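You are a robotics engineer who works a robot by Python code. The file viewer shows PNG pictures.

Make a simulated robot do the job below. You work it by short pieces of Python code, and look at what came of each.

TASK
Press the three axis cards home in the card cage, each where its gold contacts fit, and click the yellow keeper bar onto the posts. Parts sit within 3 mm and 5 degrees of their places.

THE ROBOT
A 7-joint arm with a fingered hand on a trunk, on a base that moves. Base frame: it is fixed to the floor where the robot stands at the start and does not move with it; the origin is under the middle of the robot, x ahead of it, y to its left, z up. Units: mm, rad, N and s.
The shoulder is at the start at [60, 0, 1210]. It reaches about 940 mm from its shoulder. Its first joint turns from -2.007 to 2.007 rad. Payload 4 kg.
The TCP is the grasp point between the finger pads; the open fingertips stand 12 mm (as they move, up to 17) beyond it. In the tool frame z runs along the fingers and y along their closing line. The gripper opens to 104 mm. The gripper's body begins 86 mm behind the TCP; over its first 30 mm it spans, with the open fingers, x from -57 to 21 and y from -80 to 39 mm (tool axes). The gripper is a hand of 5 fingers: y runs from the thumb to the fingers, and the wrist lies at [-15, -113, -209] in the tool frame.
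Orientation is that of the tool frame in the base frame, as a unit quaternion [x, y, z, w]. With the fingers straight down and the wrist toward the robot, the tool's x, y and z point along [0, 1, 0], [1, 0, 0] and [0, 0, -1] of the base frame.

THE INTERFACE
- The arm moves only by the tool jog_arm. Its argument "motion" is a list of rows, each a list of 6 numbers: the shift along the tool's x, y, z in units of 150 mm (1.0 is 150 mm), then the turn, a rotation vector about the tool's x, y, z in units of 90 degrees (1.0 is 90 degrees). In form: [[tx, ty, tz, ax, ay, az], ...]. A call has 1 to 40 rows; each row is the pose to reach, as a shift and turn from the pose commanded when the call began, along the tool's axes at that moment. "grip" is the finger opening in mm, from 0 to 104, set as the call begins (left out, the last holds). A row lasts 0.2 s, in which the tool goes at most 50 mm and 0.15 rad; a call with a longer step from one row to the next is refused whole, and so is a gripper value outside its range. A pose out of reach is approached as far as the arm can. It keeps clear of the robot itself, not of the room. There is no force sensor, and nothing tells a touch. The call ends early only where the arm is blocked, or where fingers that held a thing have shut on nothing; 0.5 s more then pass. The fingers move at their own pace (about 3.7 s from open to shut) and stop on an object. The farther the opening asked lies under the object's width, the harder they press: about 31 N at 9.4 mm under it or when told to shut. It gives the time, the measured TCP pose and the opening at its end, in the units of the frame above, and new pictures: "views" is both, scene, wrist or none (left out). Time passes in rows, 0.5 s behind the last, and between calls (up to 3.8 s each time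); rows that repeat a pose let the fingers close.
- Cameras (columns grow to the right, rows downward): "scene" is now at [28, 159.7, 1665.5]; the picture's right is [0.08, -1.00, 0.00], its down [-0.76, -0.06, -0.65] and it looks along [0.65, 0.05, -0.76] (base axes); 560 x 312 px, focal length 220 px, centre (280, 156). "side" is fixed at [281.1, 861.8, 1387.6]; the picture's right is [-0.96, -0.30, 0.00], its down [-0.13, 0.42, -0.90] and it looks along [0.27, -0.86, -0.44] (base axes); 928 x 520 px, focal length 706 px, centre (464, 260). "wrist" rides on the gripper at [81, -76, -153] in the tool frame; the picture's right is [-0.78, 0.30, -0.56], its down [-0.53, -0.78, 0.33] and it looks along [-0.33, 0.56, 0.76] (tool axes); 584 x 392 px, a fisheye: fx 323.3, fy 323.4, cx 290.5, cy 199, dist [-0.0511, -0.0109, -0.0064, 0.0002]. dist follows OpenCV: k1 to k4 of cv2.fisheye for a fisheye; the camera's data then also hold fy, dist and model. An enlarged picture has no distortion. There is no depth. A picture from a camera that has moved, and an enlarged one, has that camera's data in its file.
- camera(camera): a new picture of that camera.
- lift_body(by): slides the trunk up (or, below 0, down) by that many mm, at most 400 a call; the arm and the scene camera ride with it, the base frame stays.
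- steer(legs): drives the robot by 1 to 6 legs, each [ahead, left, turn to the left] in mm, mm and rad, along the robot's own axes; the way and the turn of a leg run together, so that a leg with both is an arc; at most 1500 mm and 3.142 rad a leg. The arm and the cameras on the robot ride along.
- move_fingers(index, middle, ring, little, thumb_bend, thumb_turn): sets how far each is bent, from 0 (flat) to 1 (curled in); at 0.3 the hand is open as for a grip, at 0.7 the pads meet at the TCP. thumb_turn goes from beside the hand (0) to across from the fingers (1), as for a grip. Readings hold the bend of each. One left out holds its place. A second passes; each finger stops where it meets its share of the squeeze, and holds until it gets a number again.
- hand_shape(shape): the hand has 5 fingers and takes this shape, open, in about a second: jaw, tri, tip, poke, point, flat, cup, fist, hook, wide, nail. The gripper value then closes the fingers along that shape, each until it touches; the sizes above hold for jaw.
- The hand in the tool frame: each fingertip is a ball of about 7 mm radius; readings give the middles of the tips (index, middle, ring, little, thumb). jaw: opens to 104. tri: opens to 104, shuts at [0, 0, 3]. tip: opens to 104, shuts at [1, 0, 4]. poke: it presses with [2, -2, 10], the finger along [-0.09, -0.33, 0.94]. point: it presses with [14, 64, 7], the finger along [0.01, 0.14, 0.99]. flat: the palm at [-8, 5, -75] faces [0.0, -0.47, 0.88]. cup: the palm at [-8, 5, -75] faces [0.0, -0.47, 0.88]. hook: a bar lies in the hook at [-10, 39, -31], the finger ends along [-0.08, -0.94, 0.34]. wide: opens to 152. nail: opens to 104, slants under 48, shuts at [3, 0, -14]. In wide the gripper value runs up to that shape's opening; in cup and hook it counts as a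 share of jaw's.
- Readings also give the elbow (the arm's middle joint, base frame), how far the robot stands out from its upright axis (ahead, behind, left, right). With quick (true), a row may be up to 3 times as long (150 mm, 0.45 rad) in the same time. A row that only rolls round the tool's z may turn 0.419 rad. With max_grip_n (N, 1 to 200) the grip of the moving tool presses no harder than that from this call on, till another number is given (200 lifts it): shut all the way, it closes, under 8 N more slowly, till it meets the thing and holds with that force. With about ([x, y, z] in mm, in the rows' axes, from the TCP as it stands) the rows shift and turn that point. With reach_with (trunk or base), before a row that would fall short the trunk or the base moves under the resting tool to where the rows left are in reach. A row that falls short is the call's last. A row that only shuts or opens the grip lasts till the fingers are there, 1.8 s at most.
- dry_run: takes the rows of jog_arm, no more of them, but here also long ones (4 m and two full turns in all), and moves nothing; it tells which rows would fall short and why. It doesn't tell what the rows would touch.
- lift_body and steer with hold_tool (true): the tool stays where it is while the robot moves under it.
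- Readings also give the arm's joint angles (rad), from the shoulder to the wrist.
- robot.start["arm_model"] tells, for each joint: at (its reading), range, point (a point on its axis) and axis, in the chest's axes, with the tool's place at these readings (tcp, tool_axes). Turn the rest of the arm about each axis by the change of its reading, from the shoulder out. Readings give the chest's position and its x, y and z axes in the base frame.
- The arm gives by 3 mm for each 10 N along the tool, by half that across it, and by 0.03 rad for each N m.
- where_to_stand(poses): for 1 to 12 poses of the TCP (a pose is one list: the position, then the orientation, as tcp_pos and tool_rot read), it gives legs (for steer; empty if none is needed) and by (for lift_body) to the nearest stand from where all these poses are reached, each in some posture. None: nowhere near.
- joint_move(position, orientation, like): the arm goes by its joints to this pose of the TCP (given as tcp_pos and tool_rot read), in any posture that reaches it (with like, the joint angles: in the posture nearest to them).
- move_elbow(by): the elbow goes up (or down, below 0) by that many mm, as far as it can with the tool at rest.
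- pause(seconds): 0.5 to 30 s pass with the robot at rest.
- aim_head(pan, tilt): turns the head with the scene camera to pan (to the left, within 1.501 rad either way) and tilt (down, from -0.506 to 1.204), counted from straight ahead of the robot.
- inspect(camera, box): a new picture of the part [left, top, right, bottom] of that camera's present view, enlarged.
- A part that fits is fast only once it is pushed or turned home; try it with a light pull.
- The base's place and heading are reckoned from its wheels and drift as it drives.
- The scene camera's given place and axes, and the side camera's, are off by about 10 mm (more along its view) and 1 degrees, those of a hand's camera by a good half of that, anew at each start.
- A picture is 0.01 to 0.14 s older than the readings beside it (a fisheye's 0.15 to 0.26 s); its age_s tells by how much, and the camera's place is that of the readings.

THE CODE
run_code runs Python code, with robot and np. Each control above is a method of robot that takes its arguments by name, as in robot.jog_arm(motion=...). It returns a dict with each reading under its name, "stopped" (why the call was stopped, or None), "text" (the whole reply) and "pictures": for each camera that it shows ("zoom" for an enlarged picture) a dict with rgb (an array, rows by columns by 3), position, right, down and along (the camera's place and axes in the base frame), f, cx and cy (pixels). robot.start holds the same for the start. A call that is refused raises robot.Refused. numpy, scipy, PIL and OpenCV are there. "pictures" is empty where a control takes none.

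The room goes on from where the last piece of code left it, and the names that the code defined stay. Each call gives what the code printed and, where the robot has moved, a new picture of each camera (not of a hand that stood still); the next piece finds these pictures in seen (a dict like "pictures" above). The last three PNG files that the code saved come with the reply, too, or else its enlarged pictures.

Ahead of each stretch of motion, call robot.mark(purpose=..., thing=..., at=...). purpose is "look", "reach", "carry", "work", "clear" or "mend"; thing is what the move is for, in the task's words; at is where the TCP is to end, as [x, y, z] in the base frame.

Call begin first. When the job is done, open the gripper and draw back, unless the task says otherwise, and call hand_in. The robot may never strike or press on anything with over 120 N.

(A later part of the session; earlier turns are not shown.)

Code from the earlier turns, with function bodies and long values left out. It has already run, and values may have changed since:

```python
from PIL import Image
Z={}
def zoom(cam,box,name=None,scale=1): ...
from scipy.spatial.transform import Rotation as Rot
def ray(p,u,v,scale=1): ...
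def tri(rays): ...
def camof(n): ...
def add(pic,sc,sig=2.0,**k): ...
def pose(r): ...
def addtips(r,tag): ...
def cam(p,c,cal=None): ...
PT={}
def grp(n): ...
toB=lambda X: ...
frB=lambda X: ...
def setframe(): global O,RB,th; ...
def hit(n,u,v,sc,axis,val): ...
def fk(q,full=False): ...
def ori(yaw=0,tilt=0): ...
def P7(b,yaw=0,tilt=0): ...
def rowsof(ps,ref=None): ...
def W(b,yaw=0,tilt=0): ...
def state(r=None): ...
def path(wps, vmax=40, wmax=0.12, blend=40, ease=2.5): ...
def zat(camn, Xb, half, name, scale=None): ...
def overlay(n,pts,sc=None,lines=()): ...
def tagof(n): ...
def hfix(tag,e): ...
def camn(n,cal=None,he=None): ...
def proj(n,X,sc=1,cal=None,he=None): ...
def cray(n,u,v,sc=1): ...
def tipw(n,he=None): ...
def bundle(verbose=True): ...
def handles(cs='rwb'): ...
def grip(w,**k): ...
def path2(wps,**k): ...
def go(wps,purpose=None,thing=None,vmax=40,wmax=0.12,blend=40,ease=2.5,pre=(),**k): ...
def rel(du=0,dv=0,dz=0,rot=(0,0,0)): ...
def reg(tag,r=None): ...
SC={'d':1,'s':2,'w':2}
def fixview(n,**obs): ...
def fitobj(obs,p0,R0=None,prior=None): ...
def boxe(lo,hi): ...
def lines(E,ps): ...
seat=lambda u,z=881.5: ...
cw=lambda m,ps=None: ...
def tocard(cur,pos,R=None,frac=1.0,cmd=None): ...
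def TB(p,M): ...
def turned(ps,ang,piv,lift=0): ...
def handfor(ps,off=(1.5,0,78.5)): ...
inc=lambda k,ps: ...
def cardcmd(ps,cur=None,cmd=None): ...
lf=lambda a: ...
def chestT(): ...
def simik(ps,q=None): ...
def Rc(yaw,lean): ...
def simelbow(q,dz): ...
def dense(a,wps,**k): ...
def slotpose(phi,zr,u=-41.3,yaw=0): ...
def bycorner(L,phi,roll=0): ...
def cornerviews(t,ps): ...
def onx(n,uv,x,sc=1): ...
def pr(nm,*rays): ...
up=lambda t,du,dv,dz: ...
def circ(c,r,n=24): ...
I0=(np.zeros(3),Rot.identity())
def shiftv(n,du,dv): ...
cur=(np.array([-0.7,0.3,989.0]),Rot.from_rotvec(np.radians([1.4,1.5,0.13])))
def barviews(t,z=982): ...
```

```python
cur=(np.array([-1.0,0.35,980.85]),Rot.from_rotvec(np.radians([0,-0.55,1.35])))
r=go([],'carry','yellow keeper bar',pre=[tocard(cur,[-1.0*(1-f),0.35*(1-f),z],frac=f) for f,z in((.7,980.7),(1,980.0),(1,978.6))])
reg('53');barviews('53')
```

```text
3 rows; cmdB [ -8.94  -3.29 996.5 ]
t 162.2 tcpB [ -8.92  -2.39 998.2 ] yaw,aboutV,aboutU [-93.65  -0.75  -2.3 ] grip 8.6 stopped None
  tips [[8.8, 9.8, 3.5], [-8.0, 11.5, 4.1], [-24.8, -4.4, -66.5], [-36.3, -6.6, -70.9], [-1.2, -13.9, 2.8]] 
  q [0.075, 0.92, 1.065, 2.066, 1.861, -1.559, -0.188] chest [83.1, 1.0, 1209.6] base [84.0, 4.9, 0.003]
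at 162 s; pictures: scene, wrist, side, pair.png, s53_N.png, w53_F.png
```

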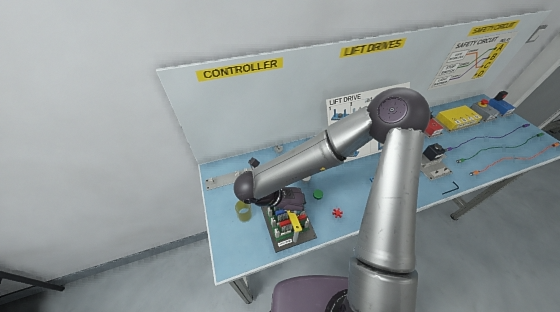

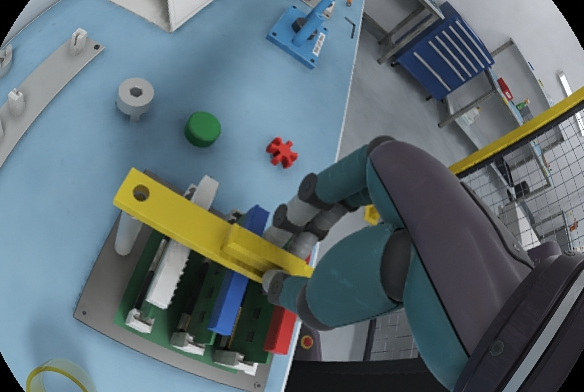

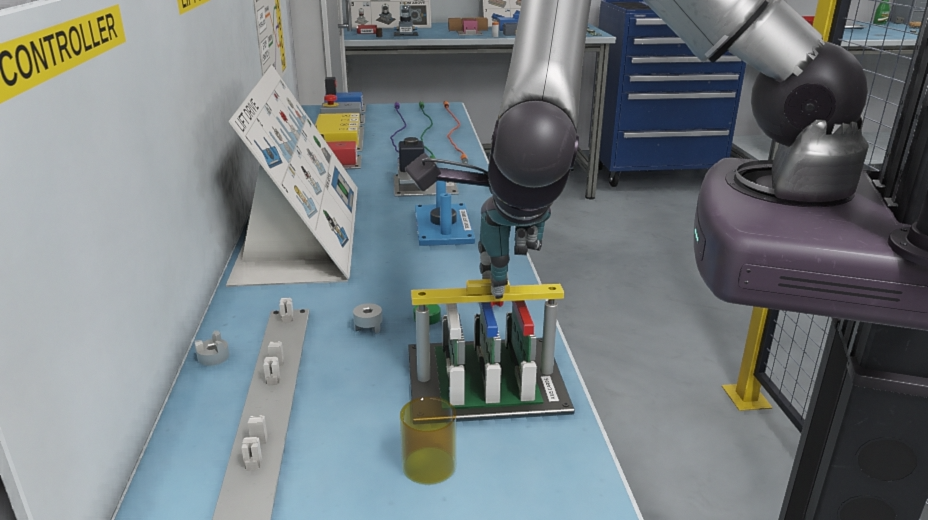

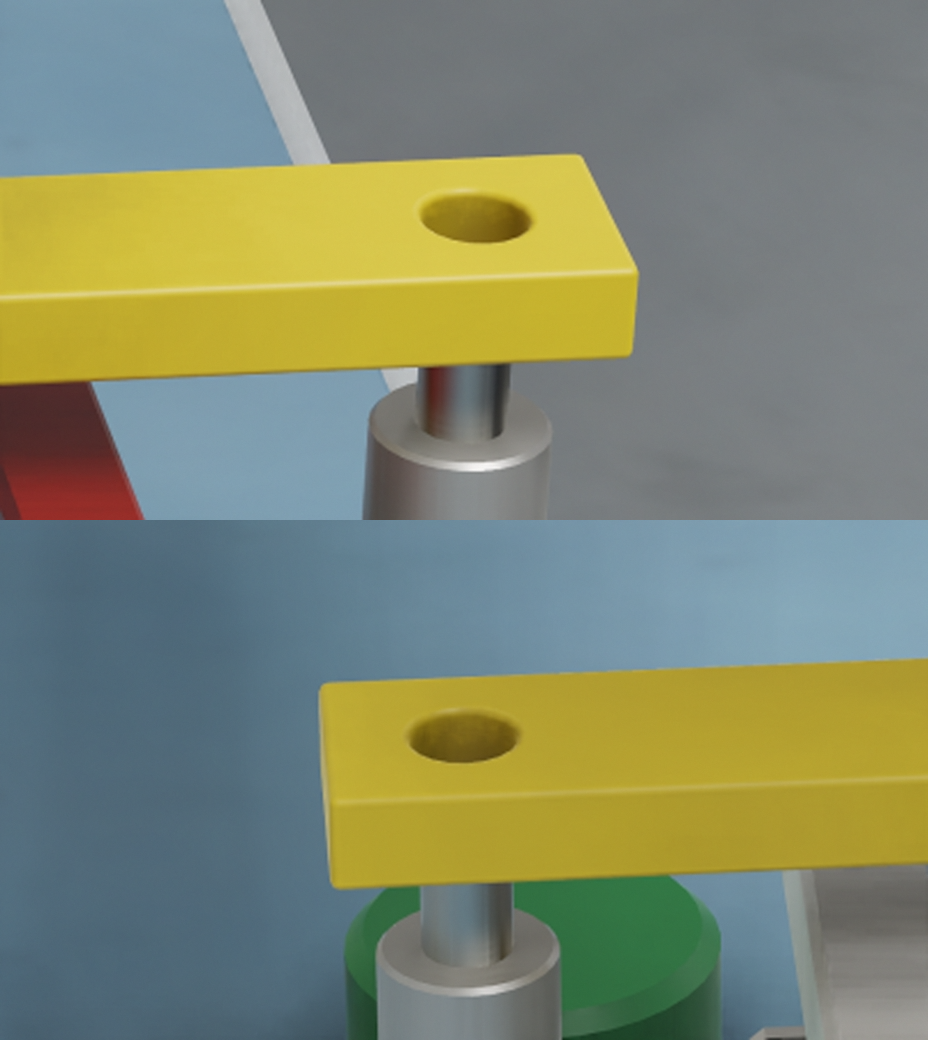

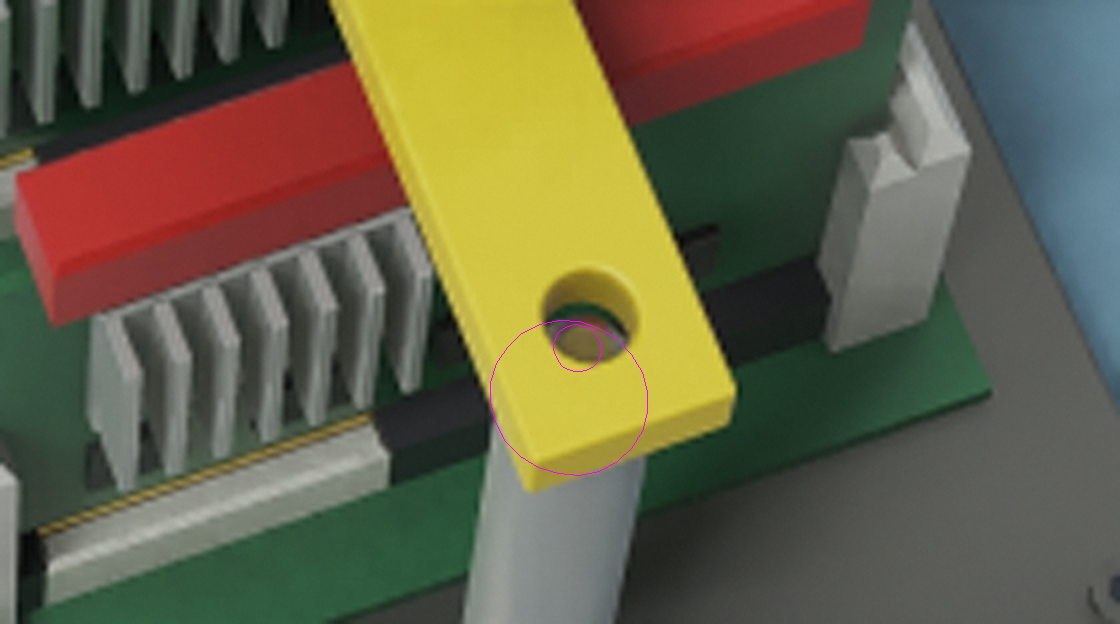

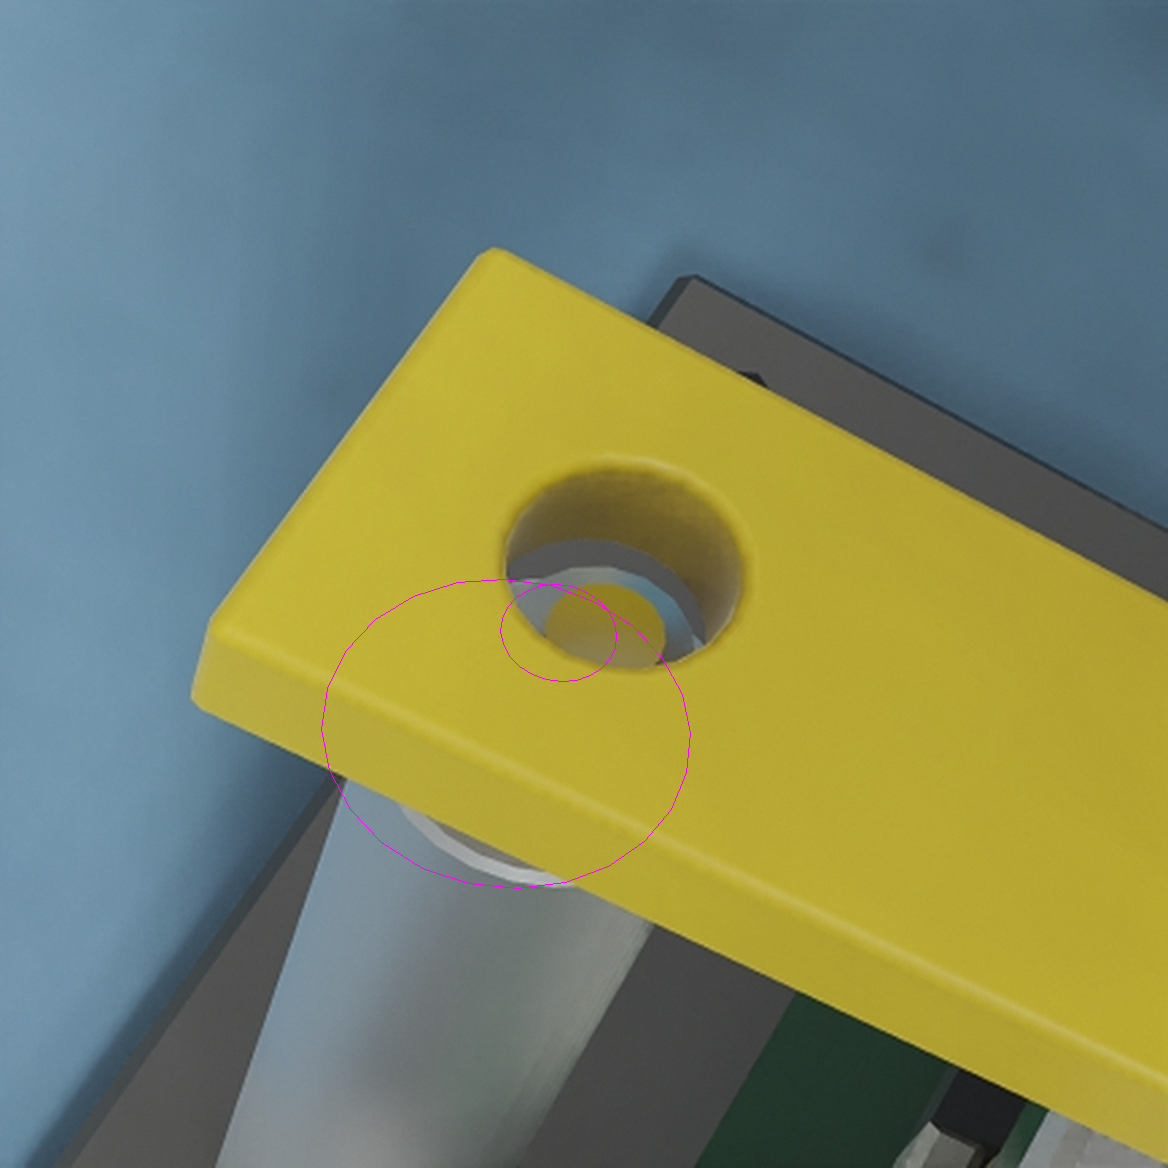

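```python
shiftv('w53_F',47,-1);shiftv('s53_N',2,1)
hN=toB(pr('holeN',cray('d53_N',476,216),cray('s53_N',590,315,2)))
hF=toB(pr('holeF',cray('d53_F',463,215),cray('w53_F',626,563,2)))
eN,eF=hN[:2]-[-78,0],hF[:2]-[78,0];print(eN,eF)
if max(np.linalg.norm(eN),np.linalg.norm(eF))<1.0:
    e=-(eN+eF)/2
    r=go([],'carry','yellow keeper bar',pre=[rel(e[0],e[1],-z) for z in(1.5,3.5,6,8.5)])
    reg('54');barviews('54')
```

```text
holeN [-78.03  -0.51 986.55] [0.1, 0.1]
holeF [ 78.26   1.05 988.19] [0.1, 0.1]
[-0.03 -0.51] [0.26 1.05]
at 162 s; pictures: none, as the robot has not moved
```

```python
cur=(np.array([0.1,0.3,979.4]),Rot.from_rotvec(np.radians([0,-0.4,0.55])))
r=go([],'carry','yellow keeper bar',pre=[tocard(cur,[0,0,z]) for z in(978.6,977,975,972.5,970.5)])
reg('54');barviews('54')
```

```text
5 rows; cmdB [ -8.96  -3.5  987.66]
t 163.5 tcpB [ -7.34  -1.22 988.1 ] yaw,aboutV,aboutU [-94.21  -0.74  -2.3 ] grip 8.6 stopped None
  tips [[8.8, 9.8, 3.5], [-8.0, 11.5, 4.1], [-24.8, -4.4, -66.5], [-36.3, -6.6, -70.9], [-1.2, -13.9, 2.8]] 
  q [0.059, 0.944, 1.042, 2.058, 1.848, -1.552, -0.171] chest [83.1, 1.0, 1209.6] base [84.0, 4.9, 0.003]
at 164 s; pictures: scene, wrist, side, pair.png, s54_N.png, w54_F.png
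```

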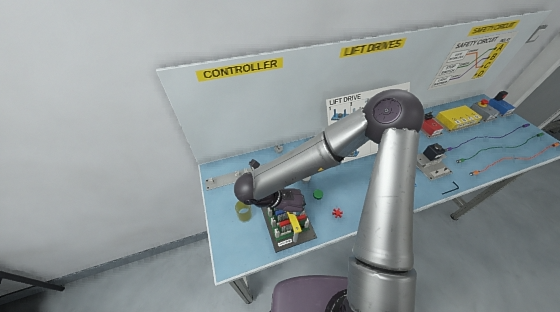

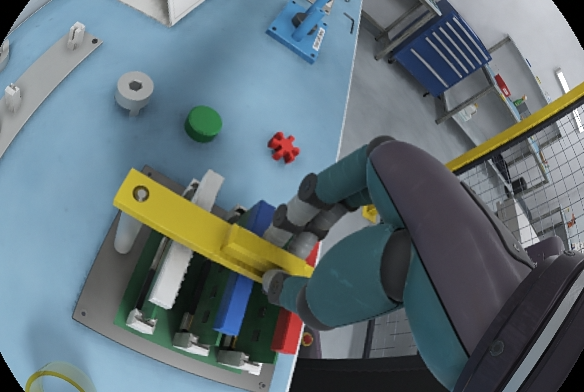

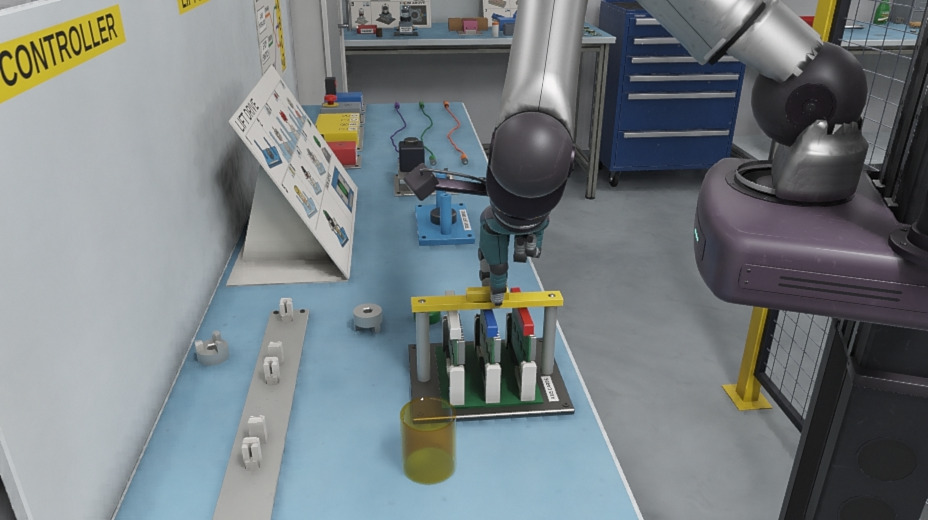

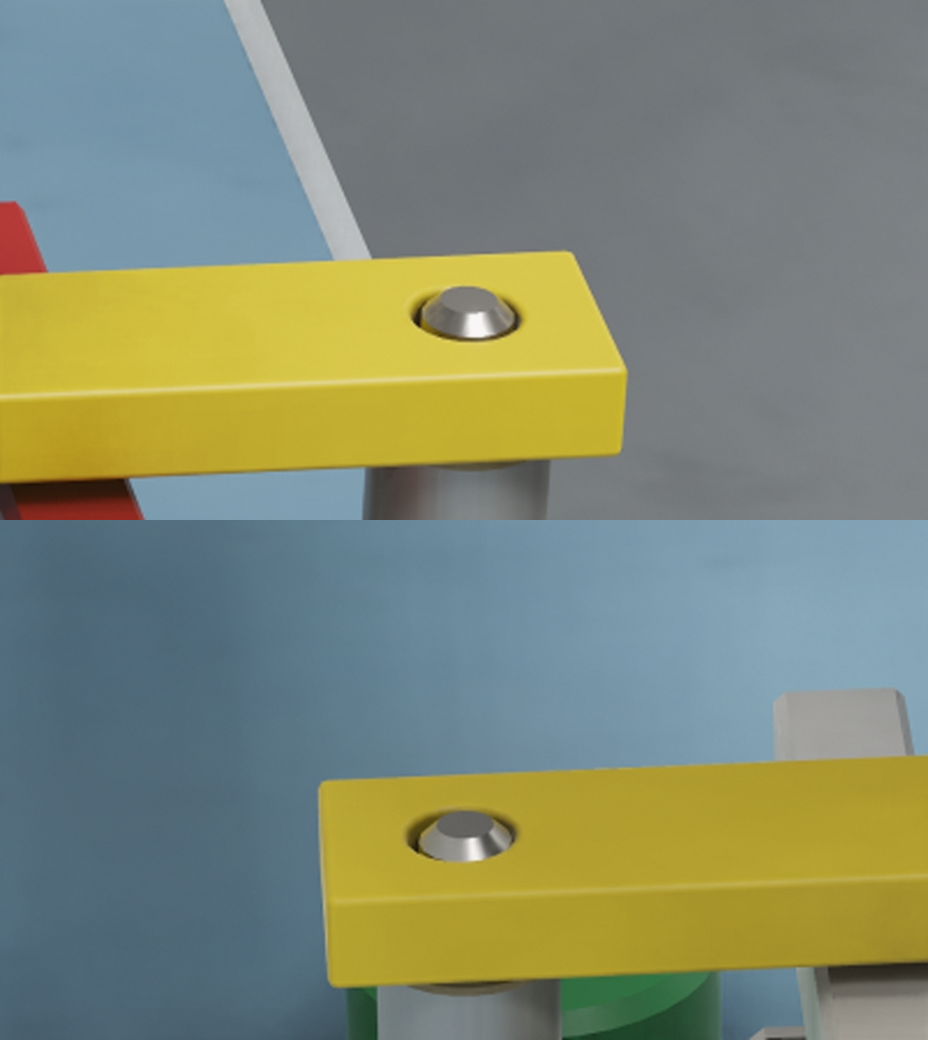

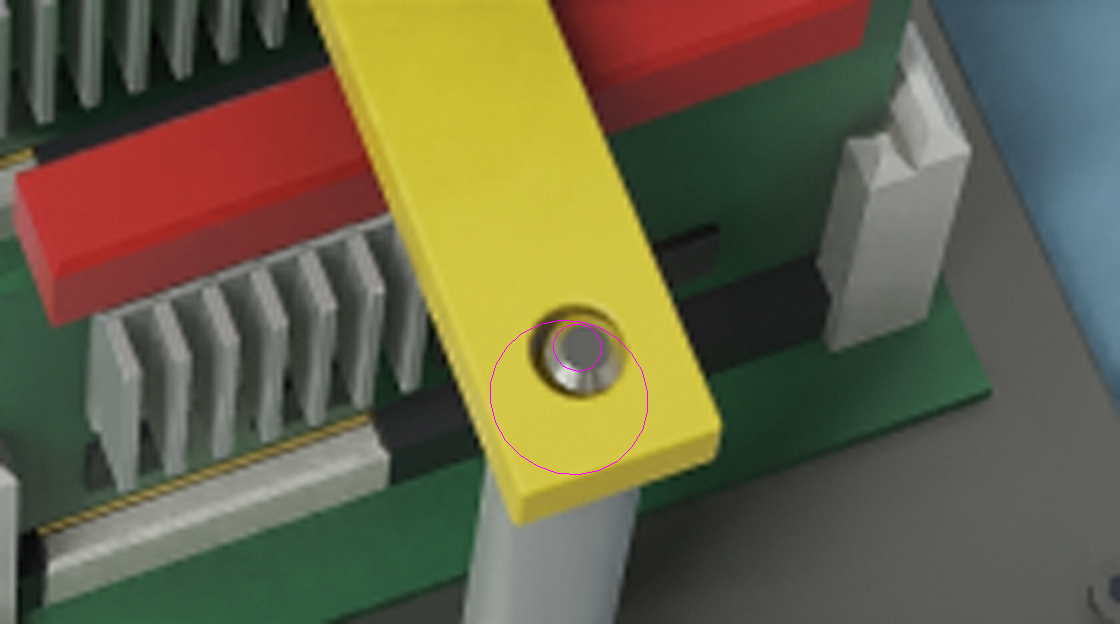

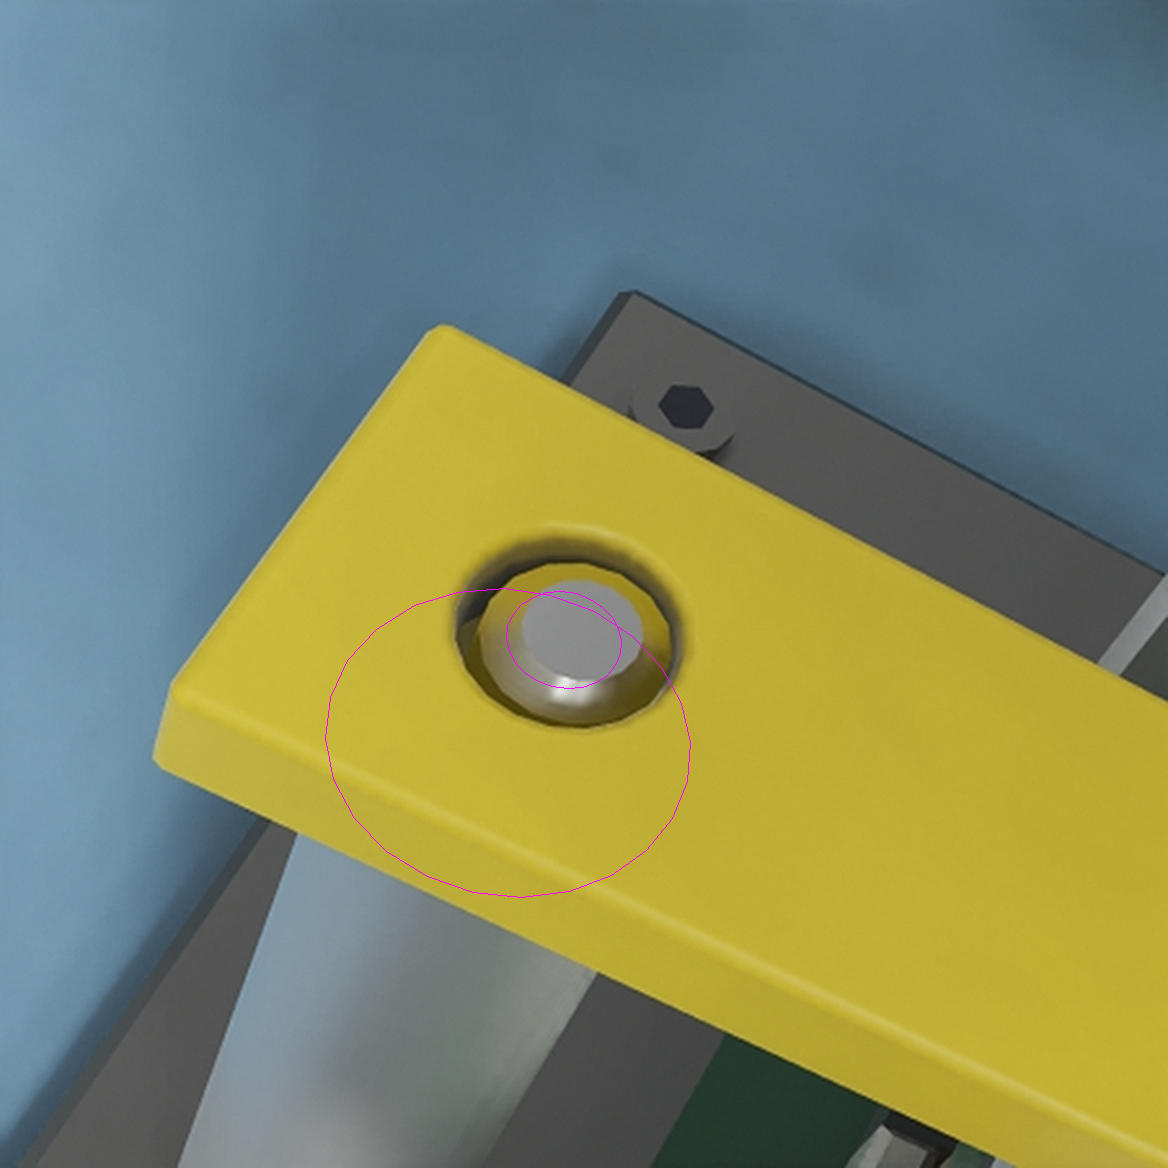

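```python
r=go([],'work','yellow keeper bar',pre=[rel(-0.2,0,-z) for z in(1,3,6,8.5,10.5)],grip=0,max_grip_n=20)
reg('55');barviews('55')
```

```text
5 rows; cmdB [ -9.16  -3.5  977.16]
t 165.1 tcpB [ -8.35  -1.55 986.6 ] yaw,aboutV,aboutU [-94.1   -0.72  -2.88] grip 7.5 stopped None
  tips [[10.2, 9.2, 4.0], [-8.0, 11.5, 4.1], [-24.5, -5.0, -65.8], [-36.3, -6.6, -70.9], [-0.8, -12.8, 3.2]] 
  q [0.056, 0.965, 1.042, 2.053, 1.833, -1.567, -0.161] chest [83.2, 0.9, 1211.5] base [84.0, 4.8, 0.003]
at 165 s; pictures: scene, wrist, side, pair.png, s55_N.png, w55_F.png
```

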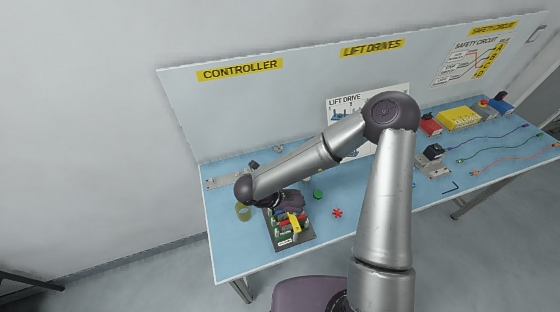

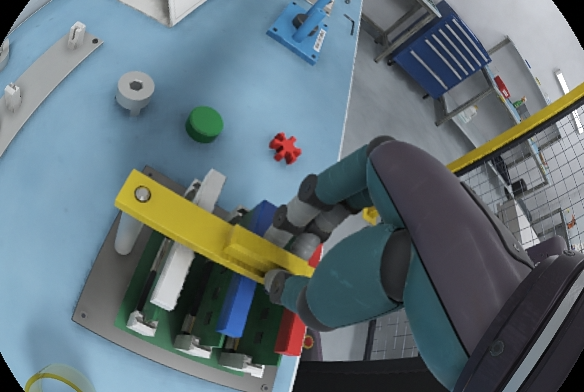

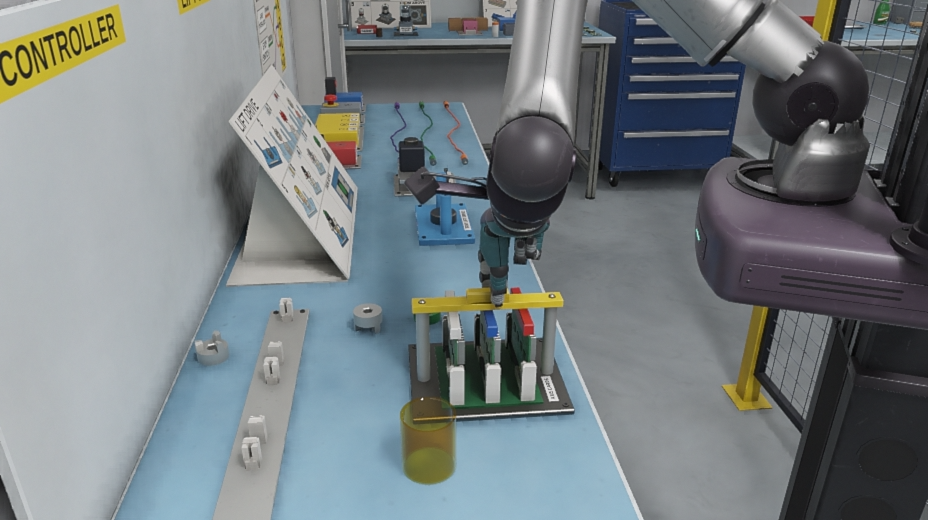

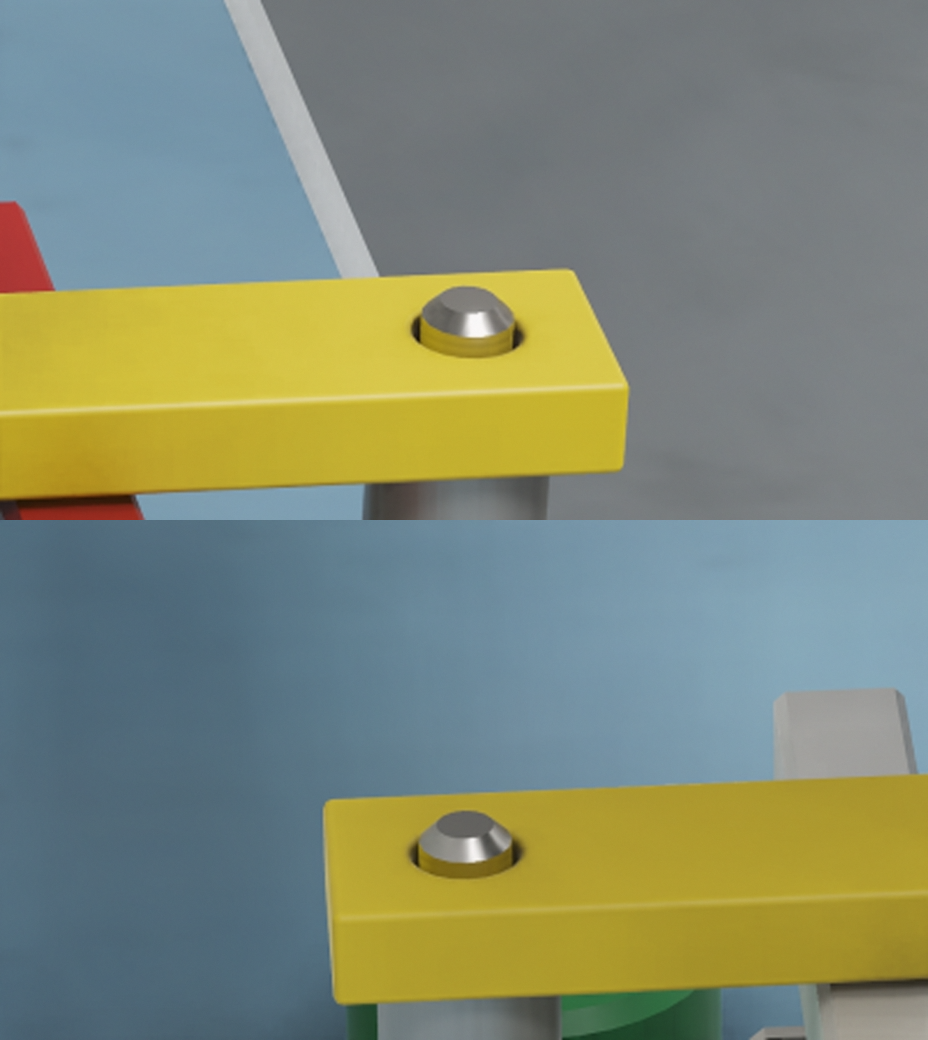

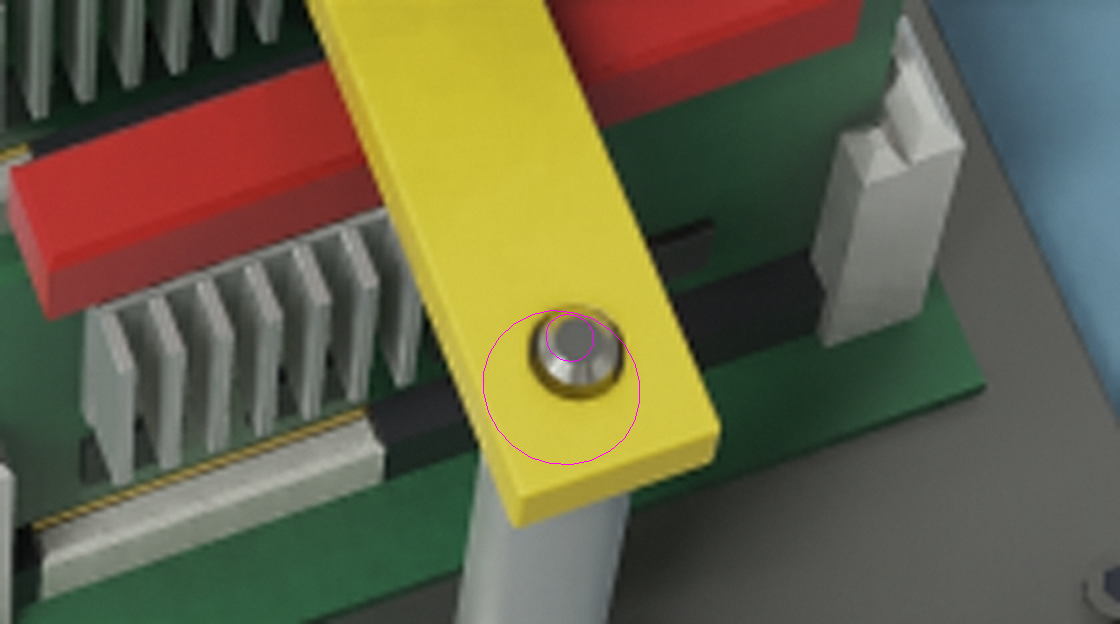

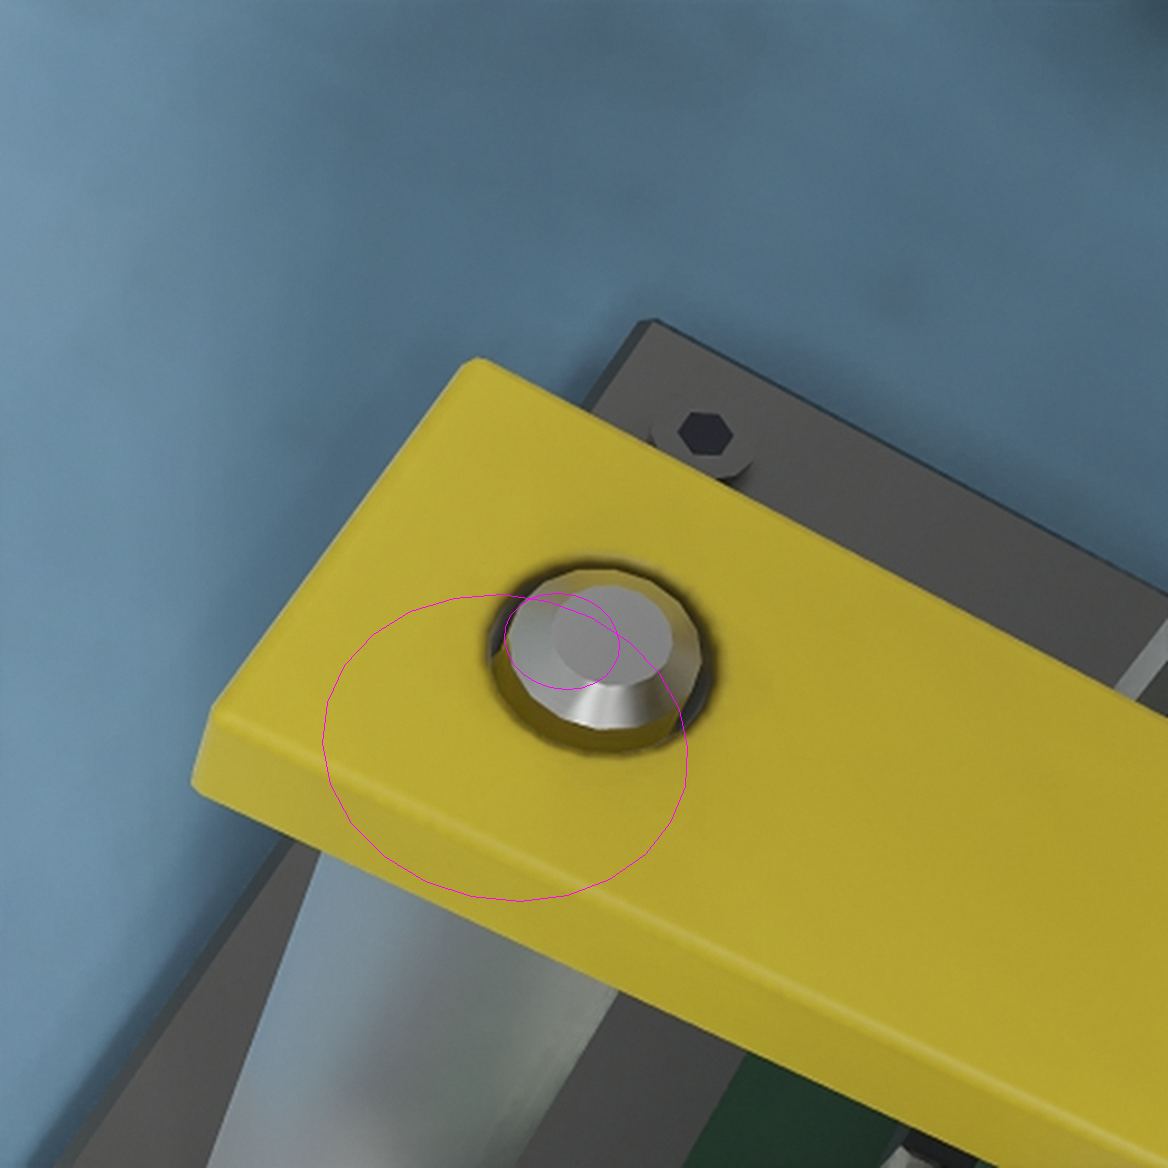

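```python
r=go([],'work','yellow keeper bar',pre=[rel(0,0,z) for z in(3,8,11.5,13)])
reg('56');barviews('56')
```

```text
4 rows; cmdB [ -9.16  -3.5  990.16]
t 166.2 tcpB [ -8.05  -2.12 990.  ] yaw,aboutV,aboutU [-94.21  -0.58  -2.5 ] grip 6.9 stopped None
  tips [[8.9, 9.9, 3.7], [-7.7, 13.4, 4.4], [-24.5, -5.0, -65.8], [-36.3, -6.6, -70.9], [-1.1, -12.7, 2.6]] 
  q [0.068, 0.948, 1.056, 2.056, 1.848, -1.566, -0.173] chest [83.9, 0.8, 1210.5] base [84.0, 4.9, 0.003]
at 166 s; pictures: scene, wrist, side, pair.png, s56_N.png, w56_F.png
```

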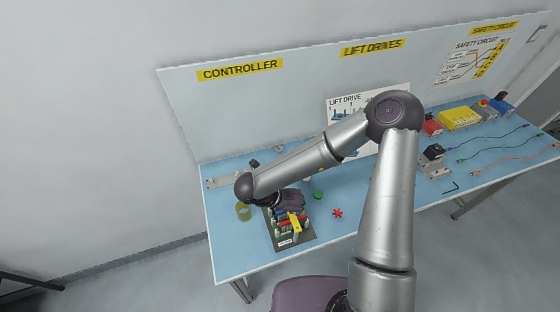

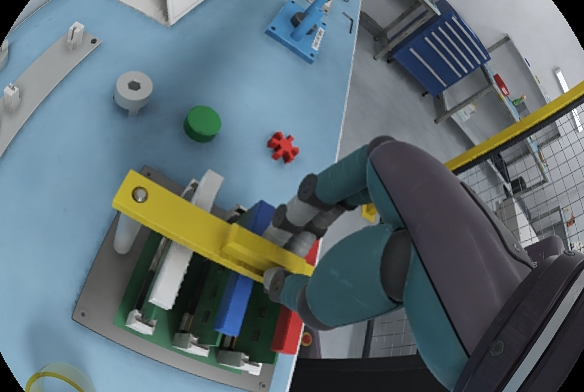

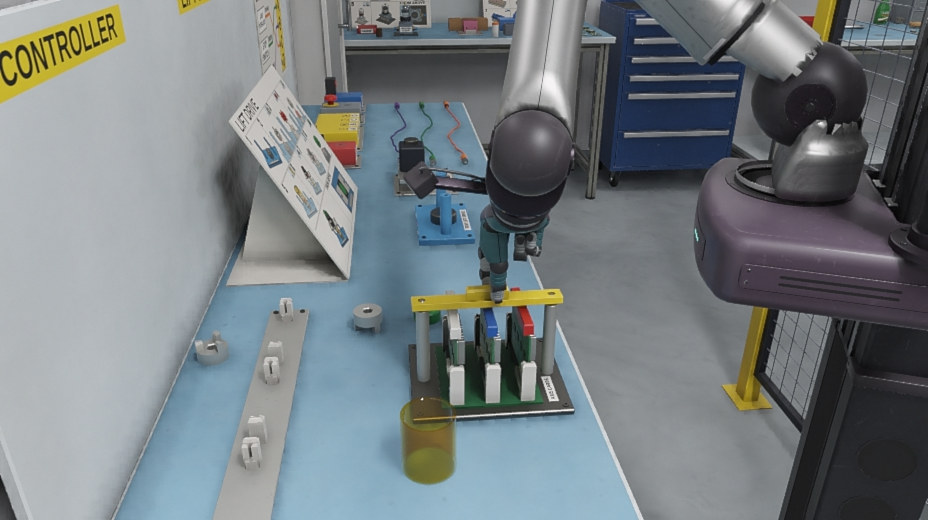

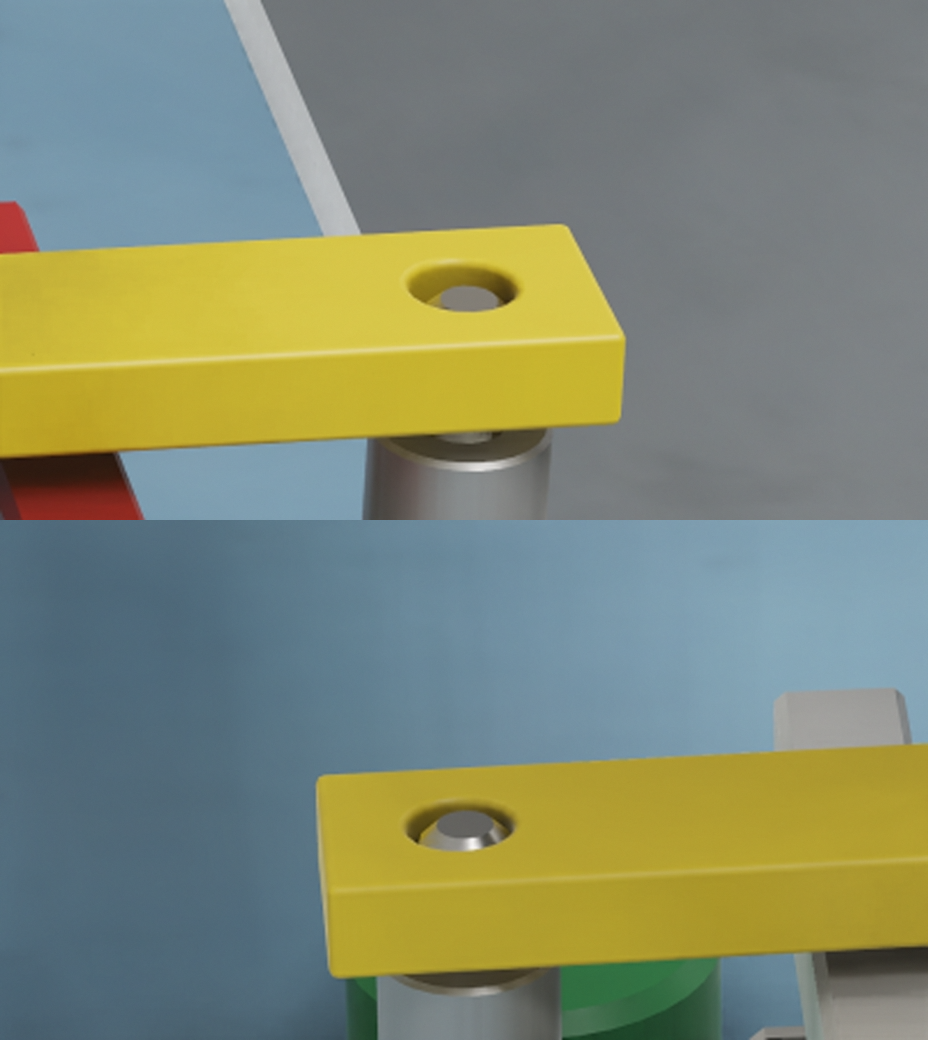

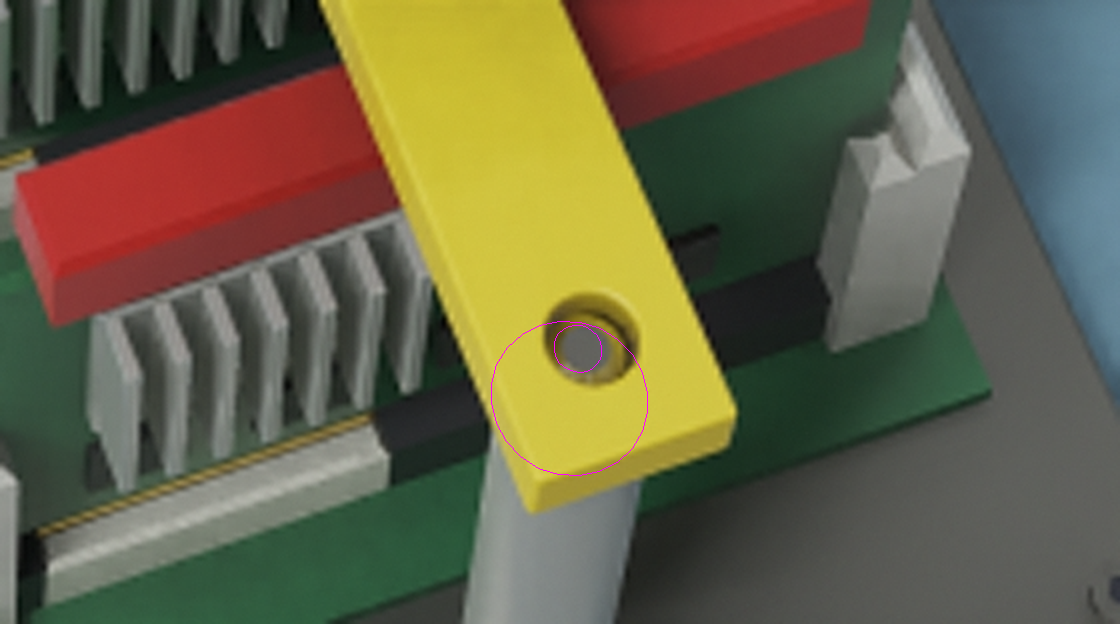

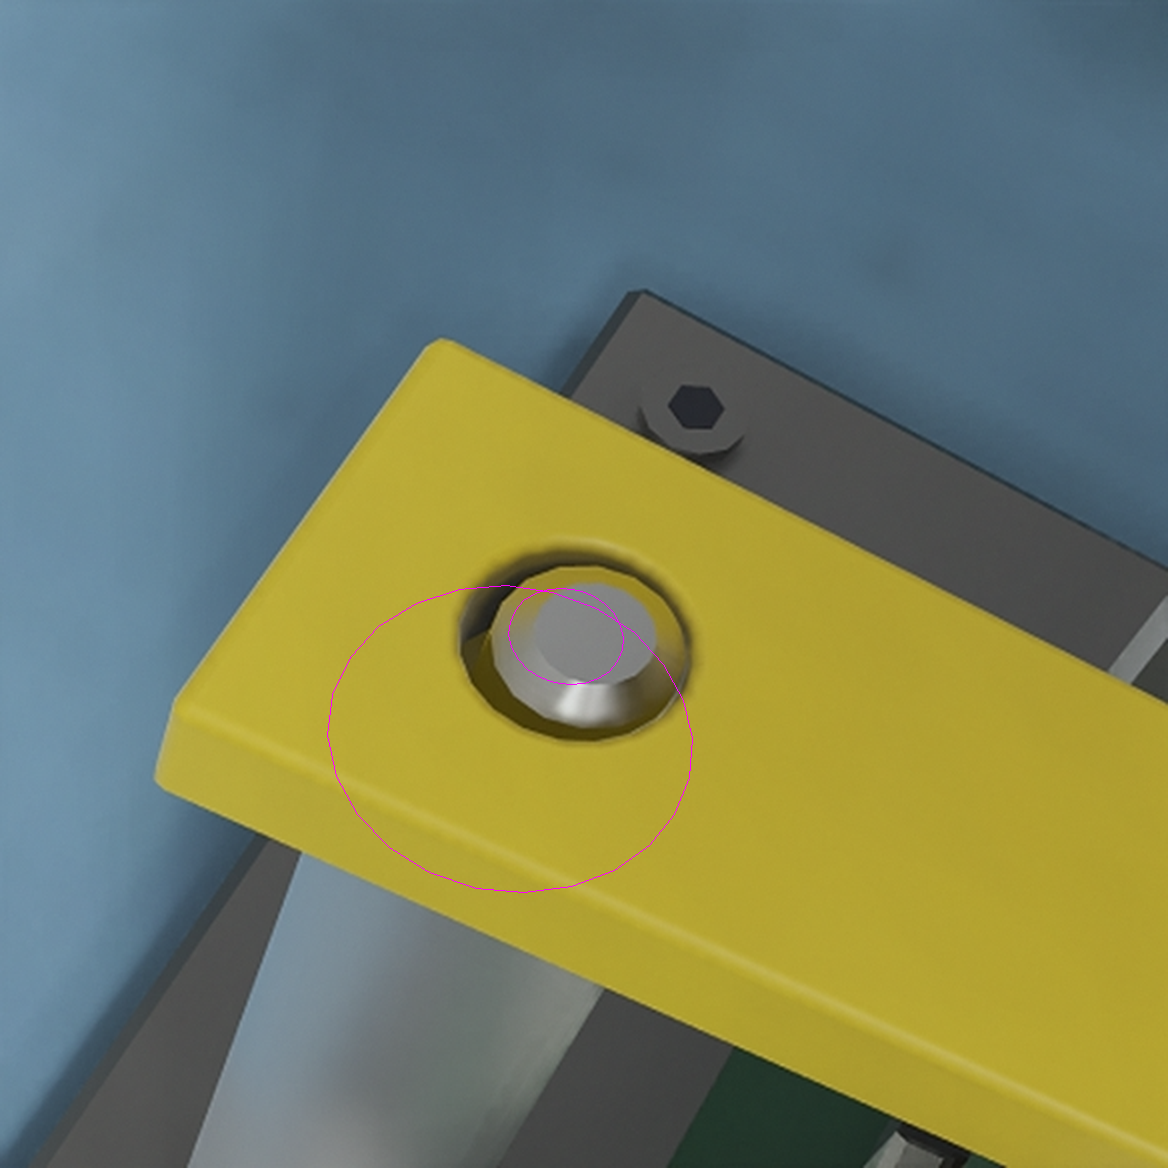

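```python
r=go([],'work','yellow keeper bar',pre=[rel(0,0,z) for z in(2,7,13,16.5,16.5,13,10,8.6)],grip=0,max_grip_n=15)
reg('57');barviews('57')
```

```text
8 rows; cmdB [ -9.16  -3.5  998.76]
t 168.2 tcpB [ -8.15  -1.09 999.  ] yaw,aboutV,aboutU [-94.1   -0.58  -2.5 ] grip 8.0 stopped None
  tips [[8.6, 10.5, 4.0], [-8.7, 12.4, 4.0], [-24.5, -5.0, -65.8], [-36.3, -6.6, -70.9], [-0.8, -13.2, 3.0]] 
  q [0.075, 0.927, 1.07, 2.056, 1.866, -1.571, -0.188] chest [83.8, 0.9, 1210.5] base [84.0, 4.9, 0.003]
at 168 s; pictures: scene, wrist, side, pair.png, s57_N.png, w57_F.png
```

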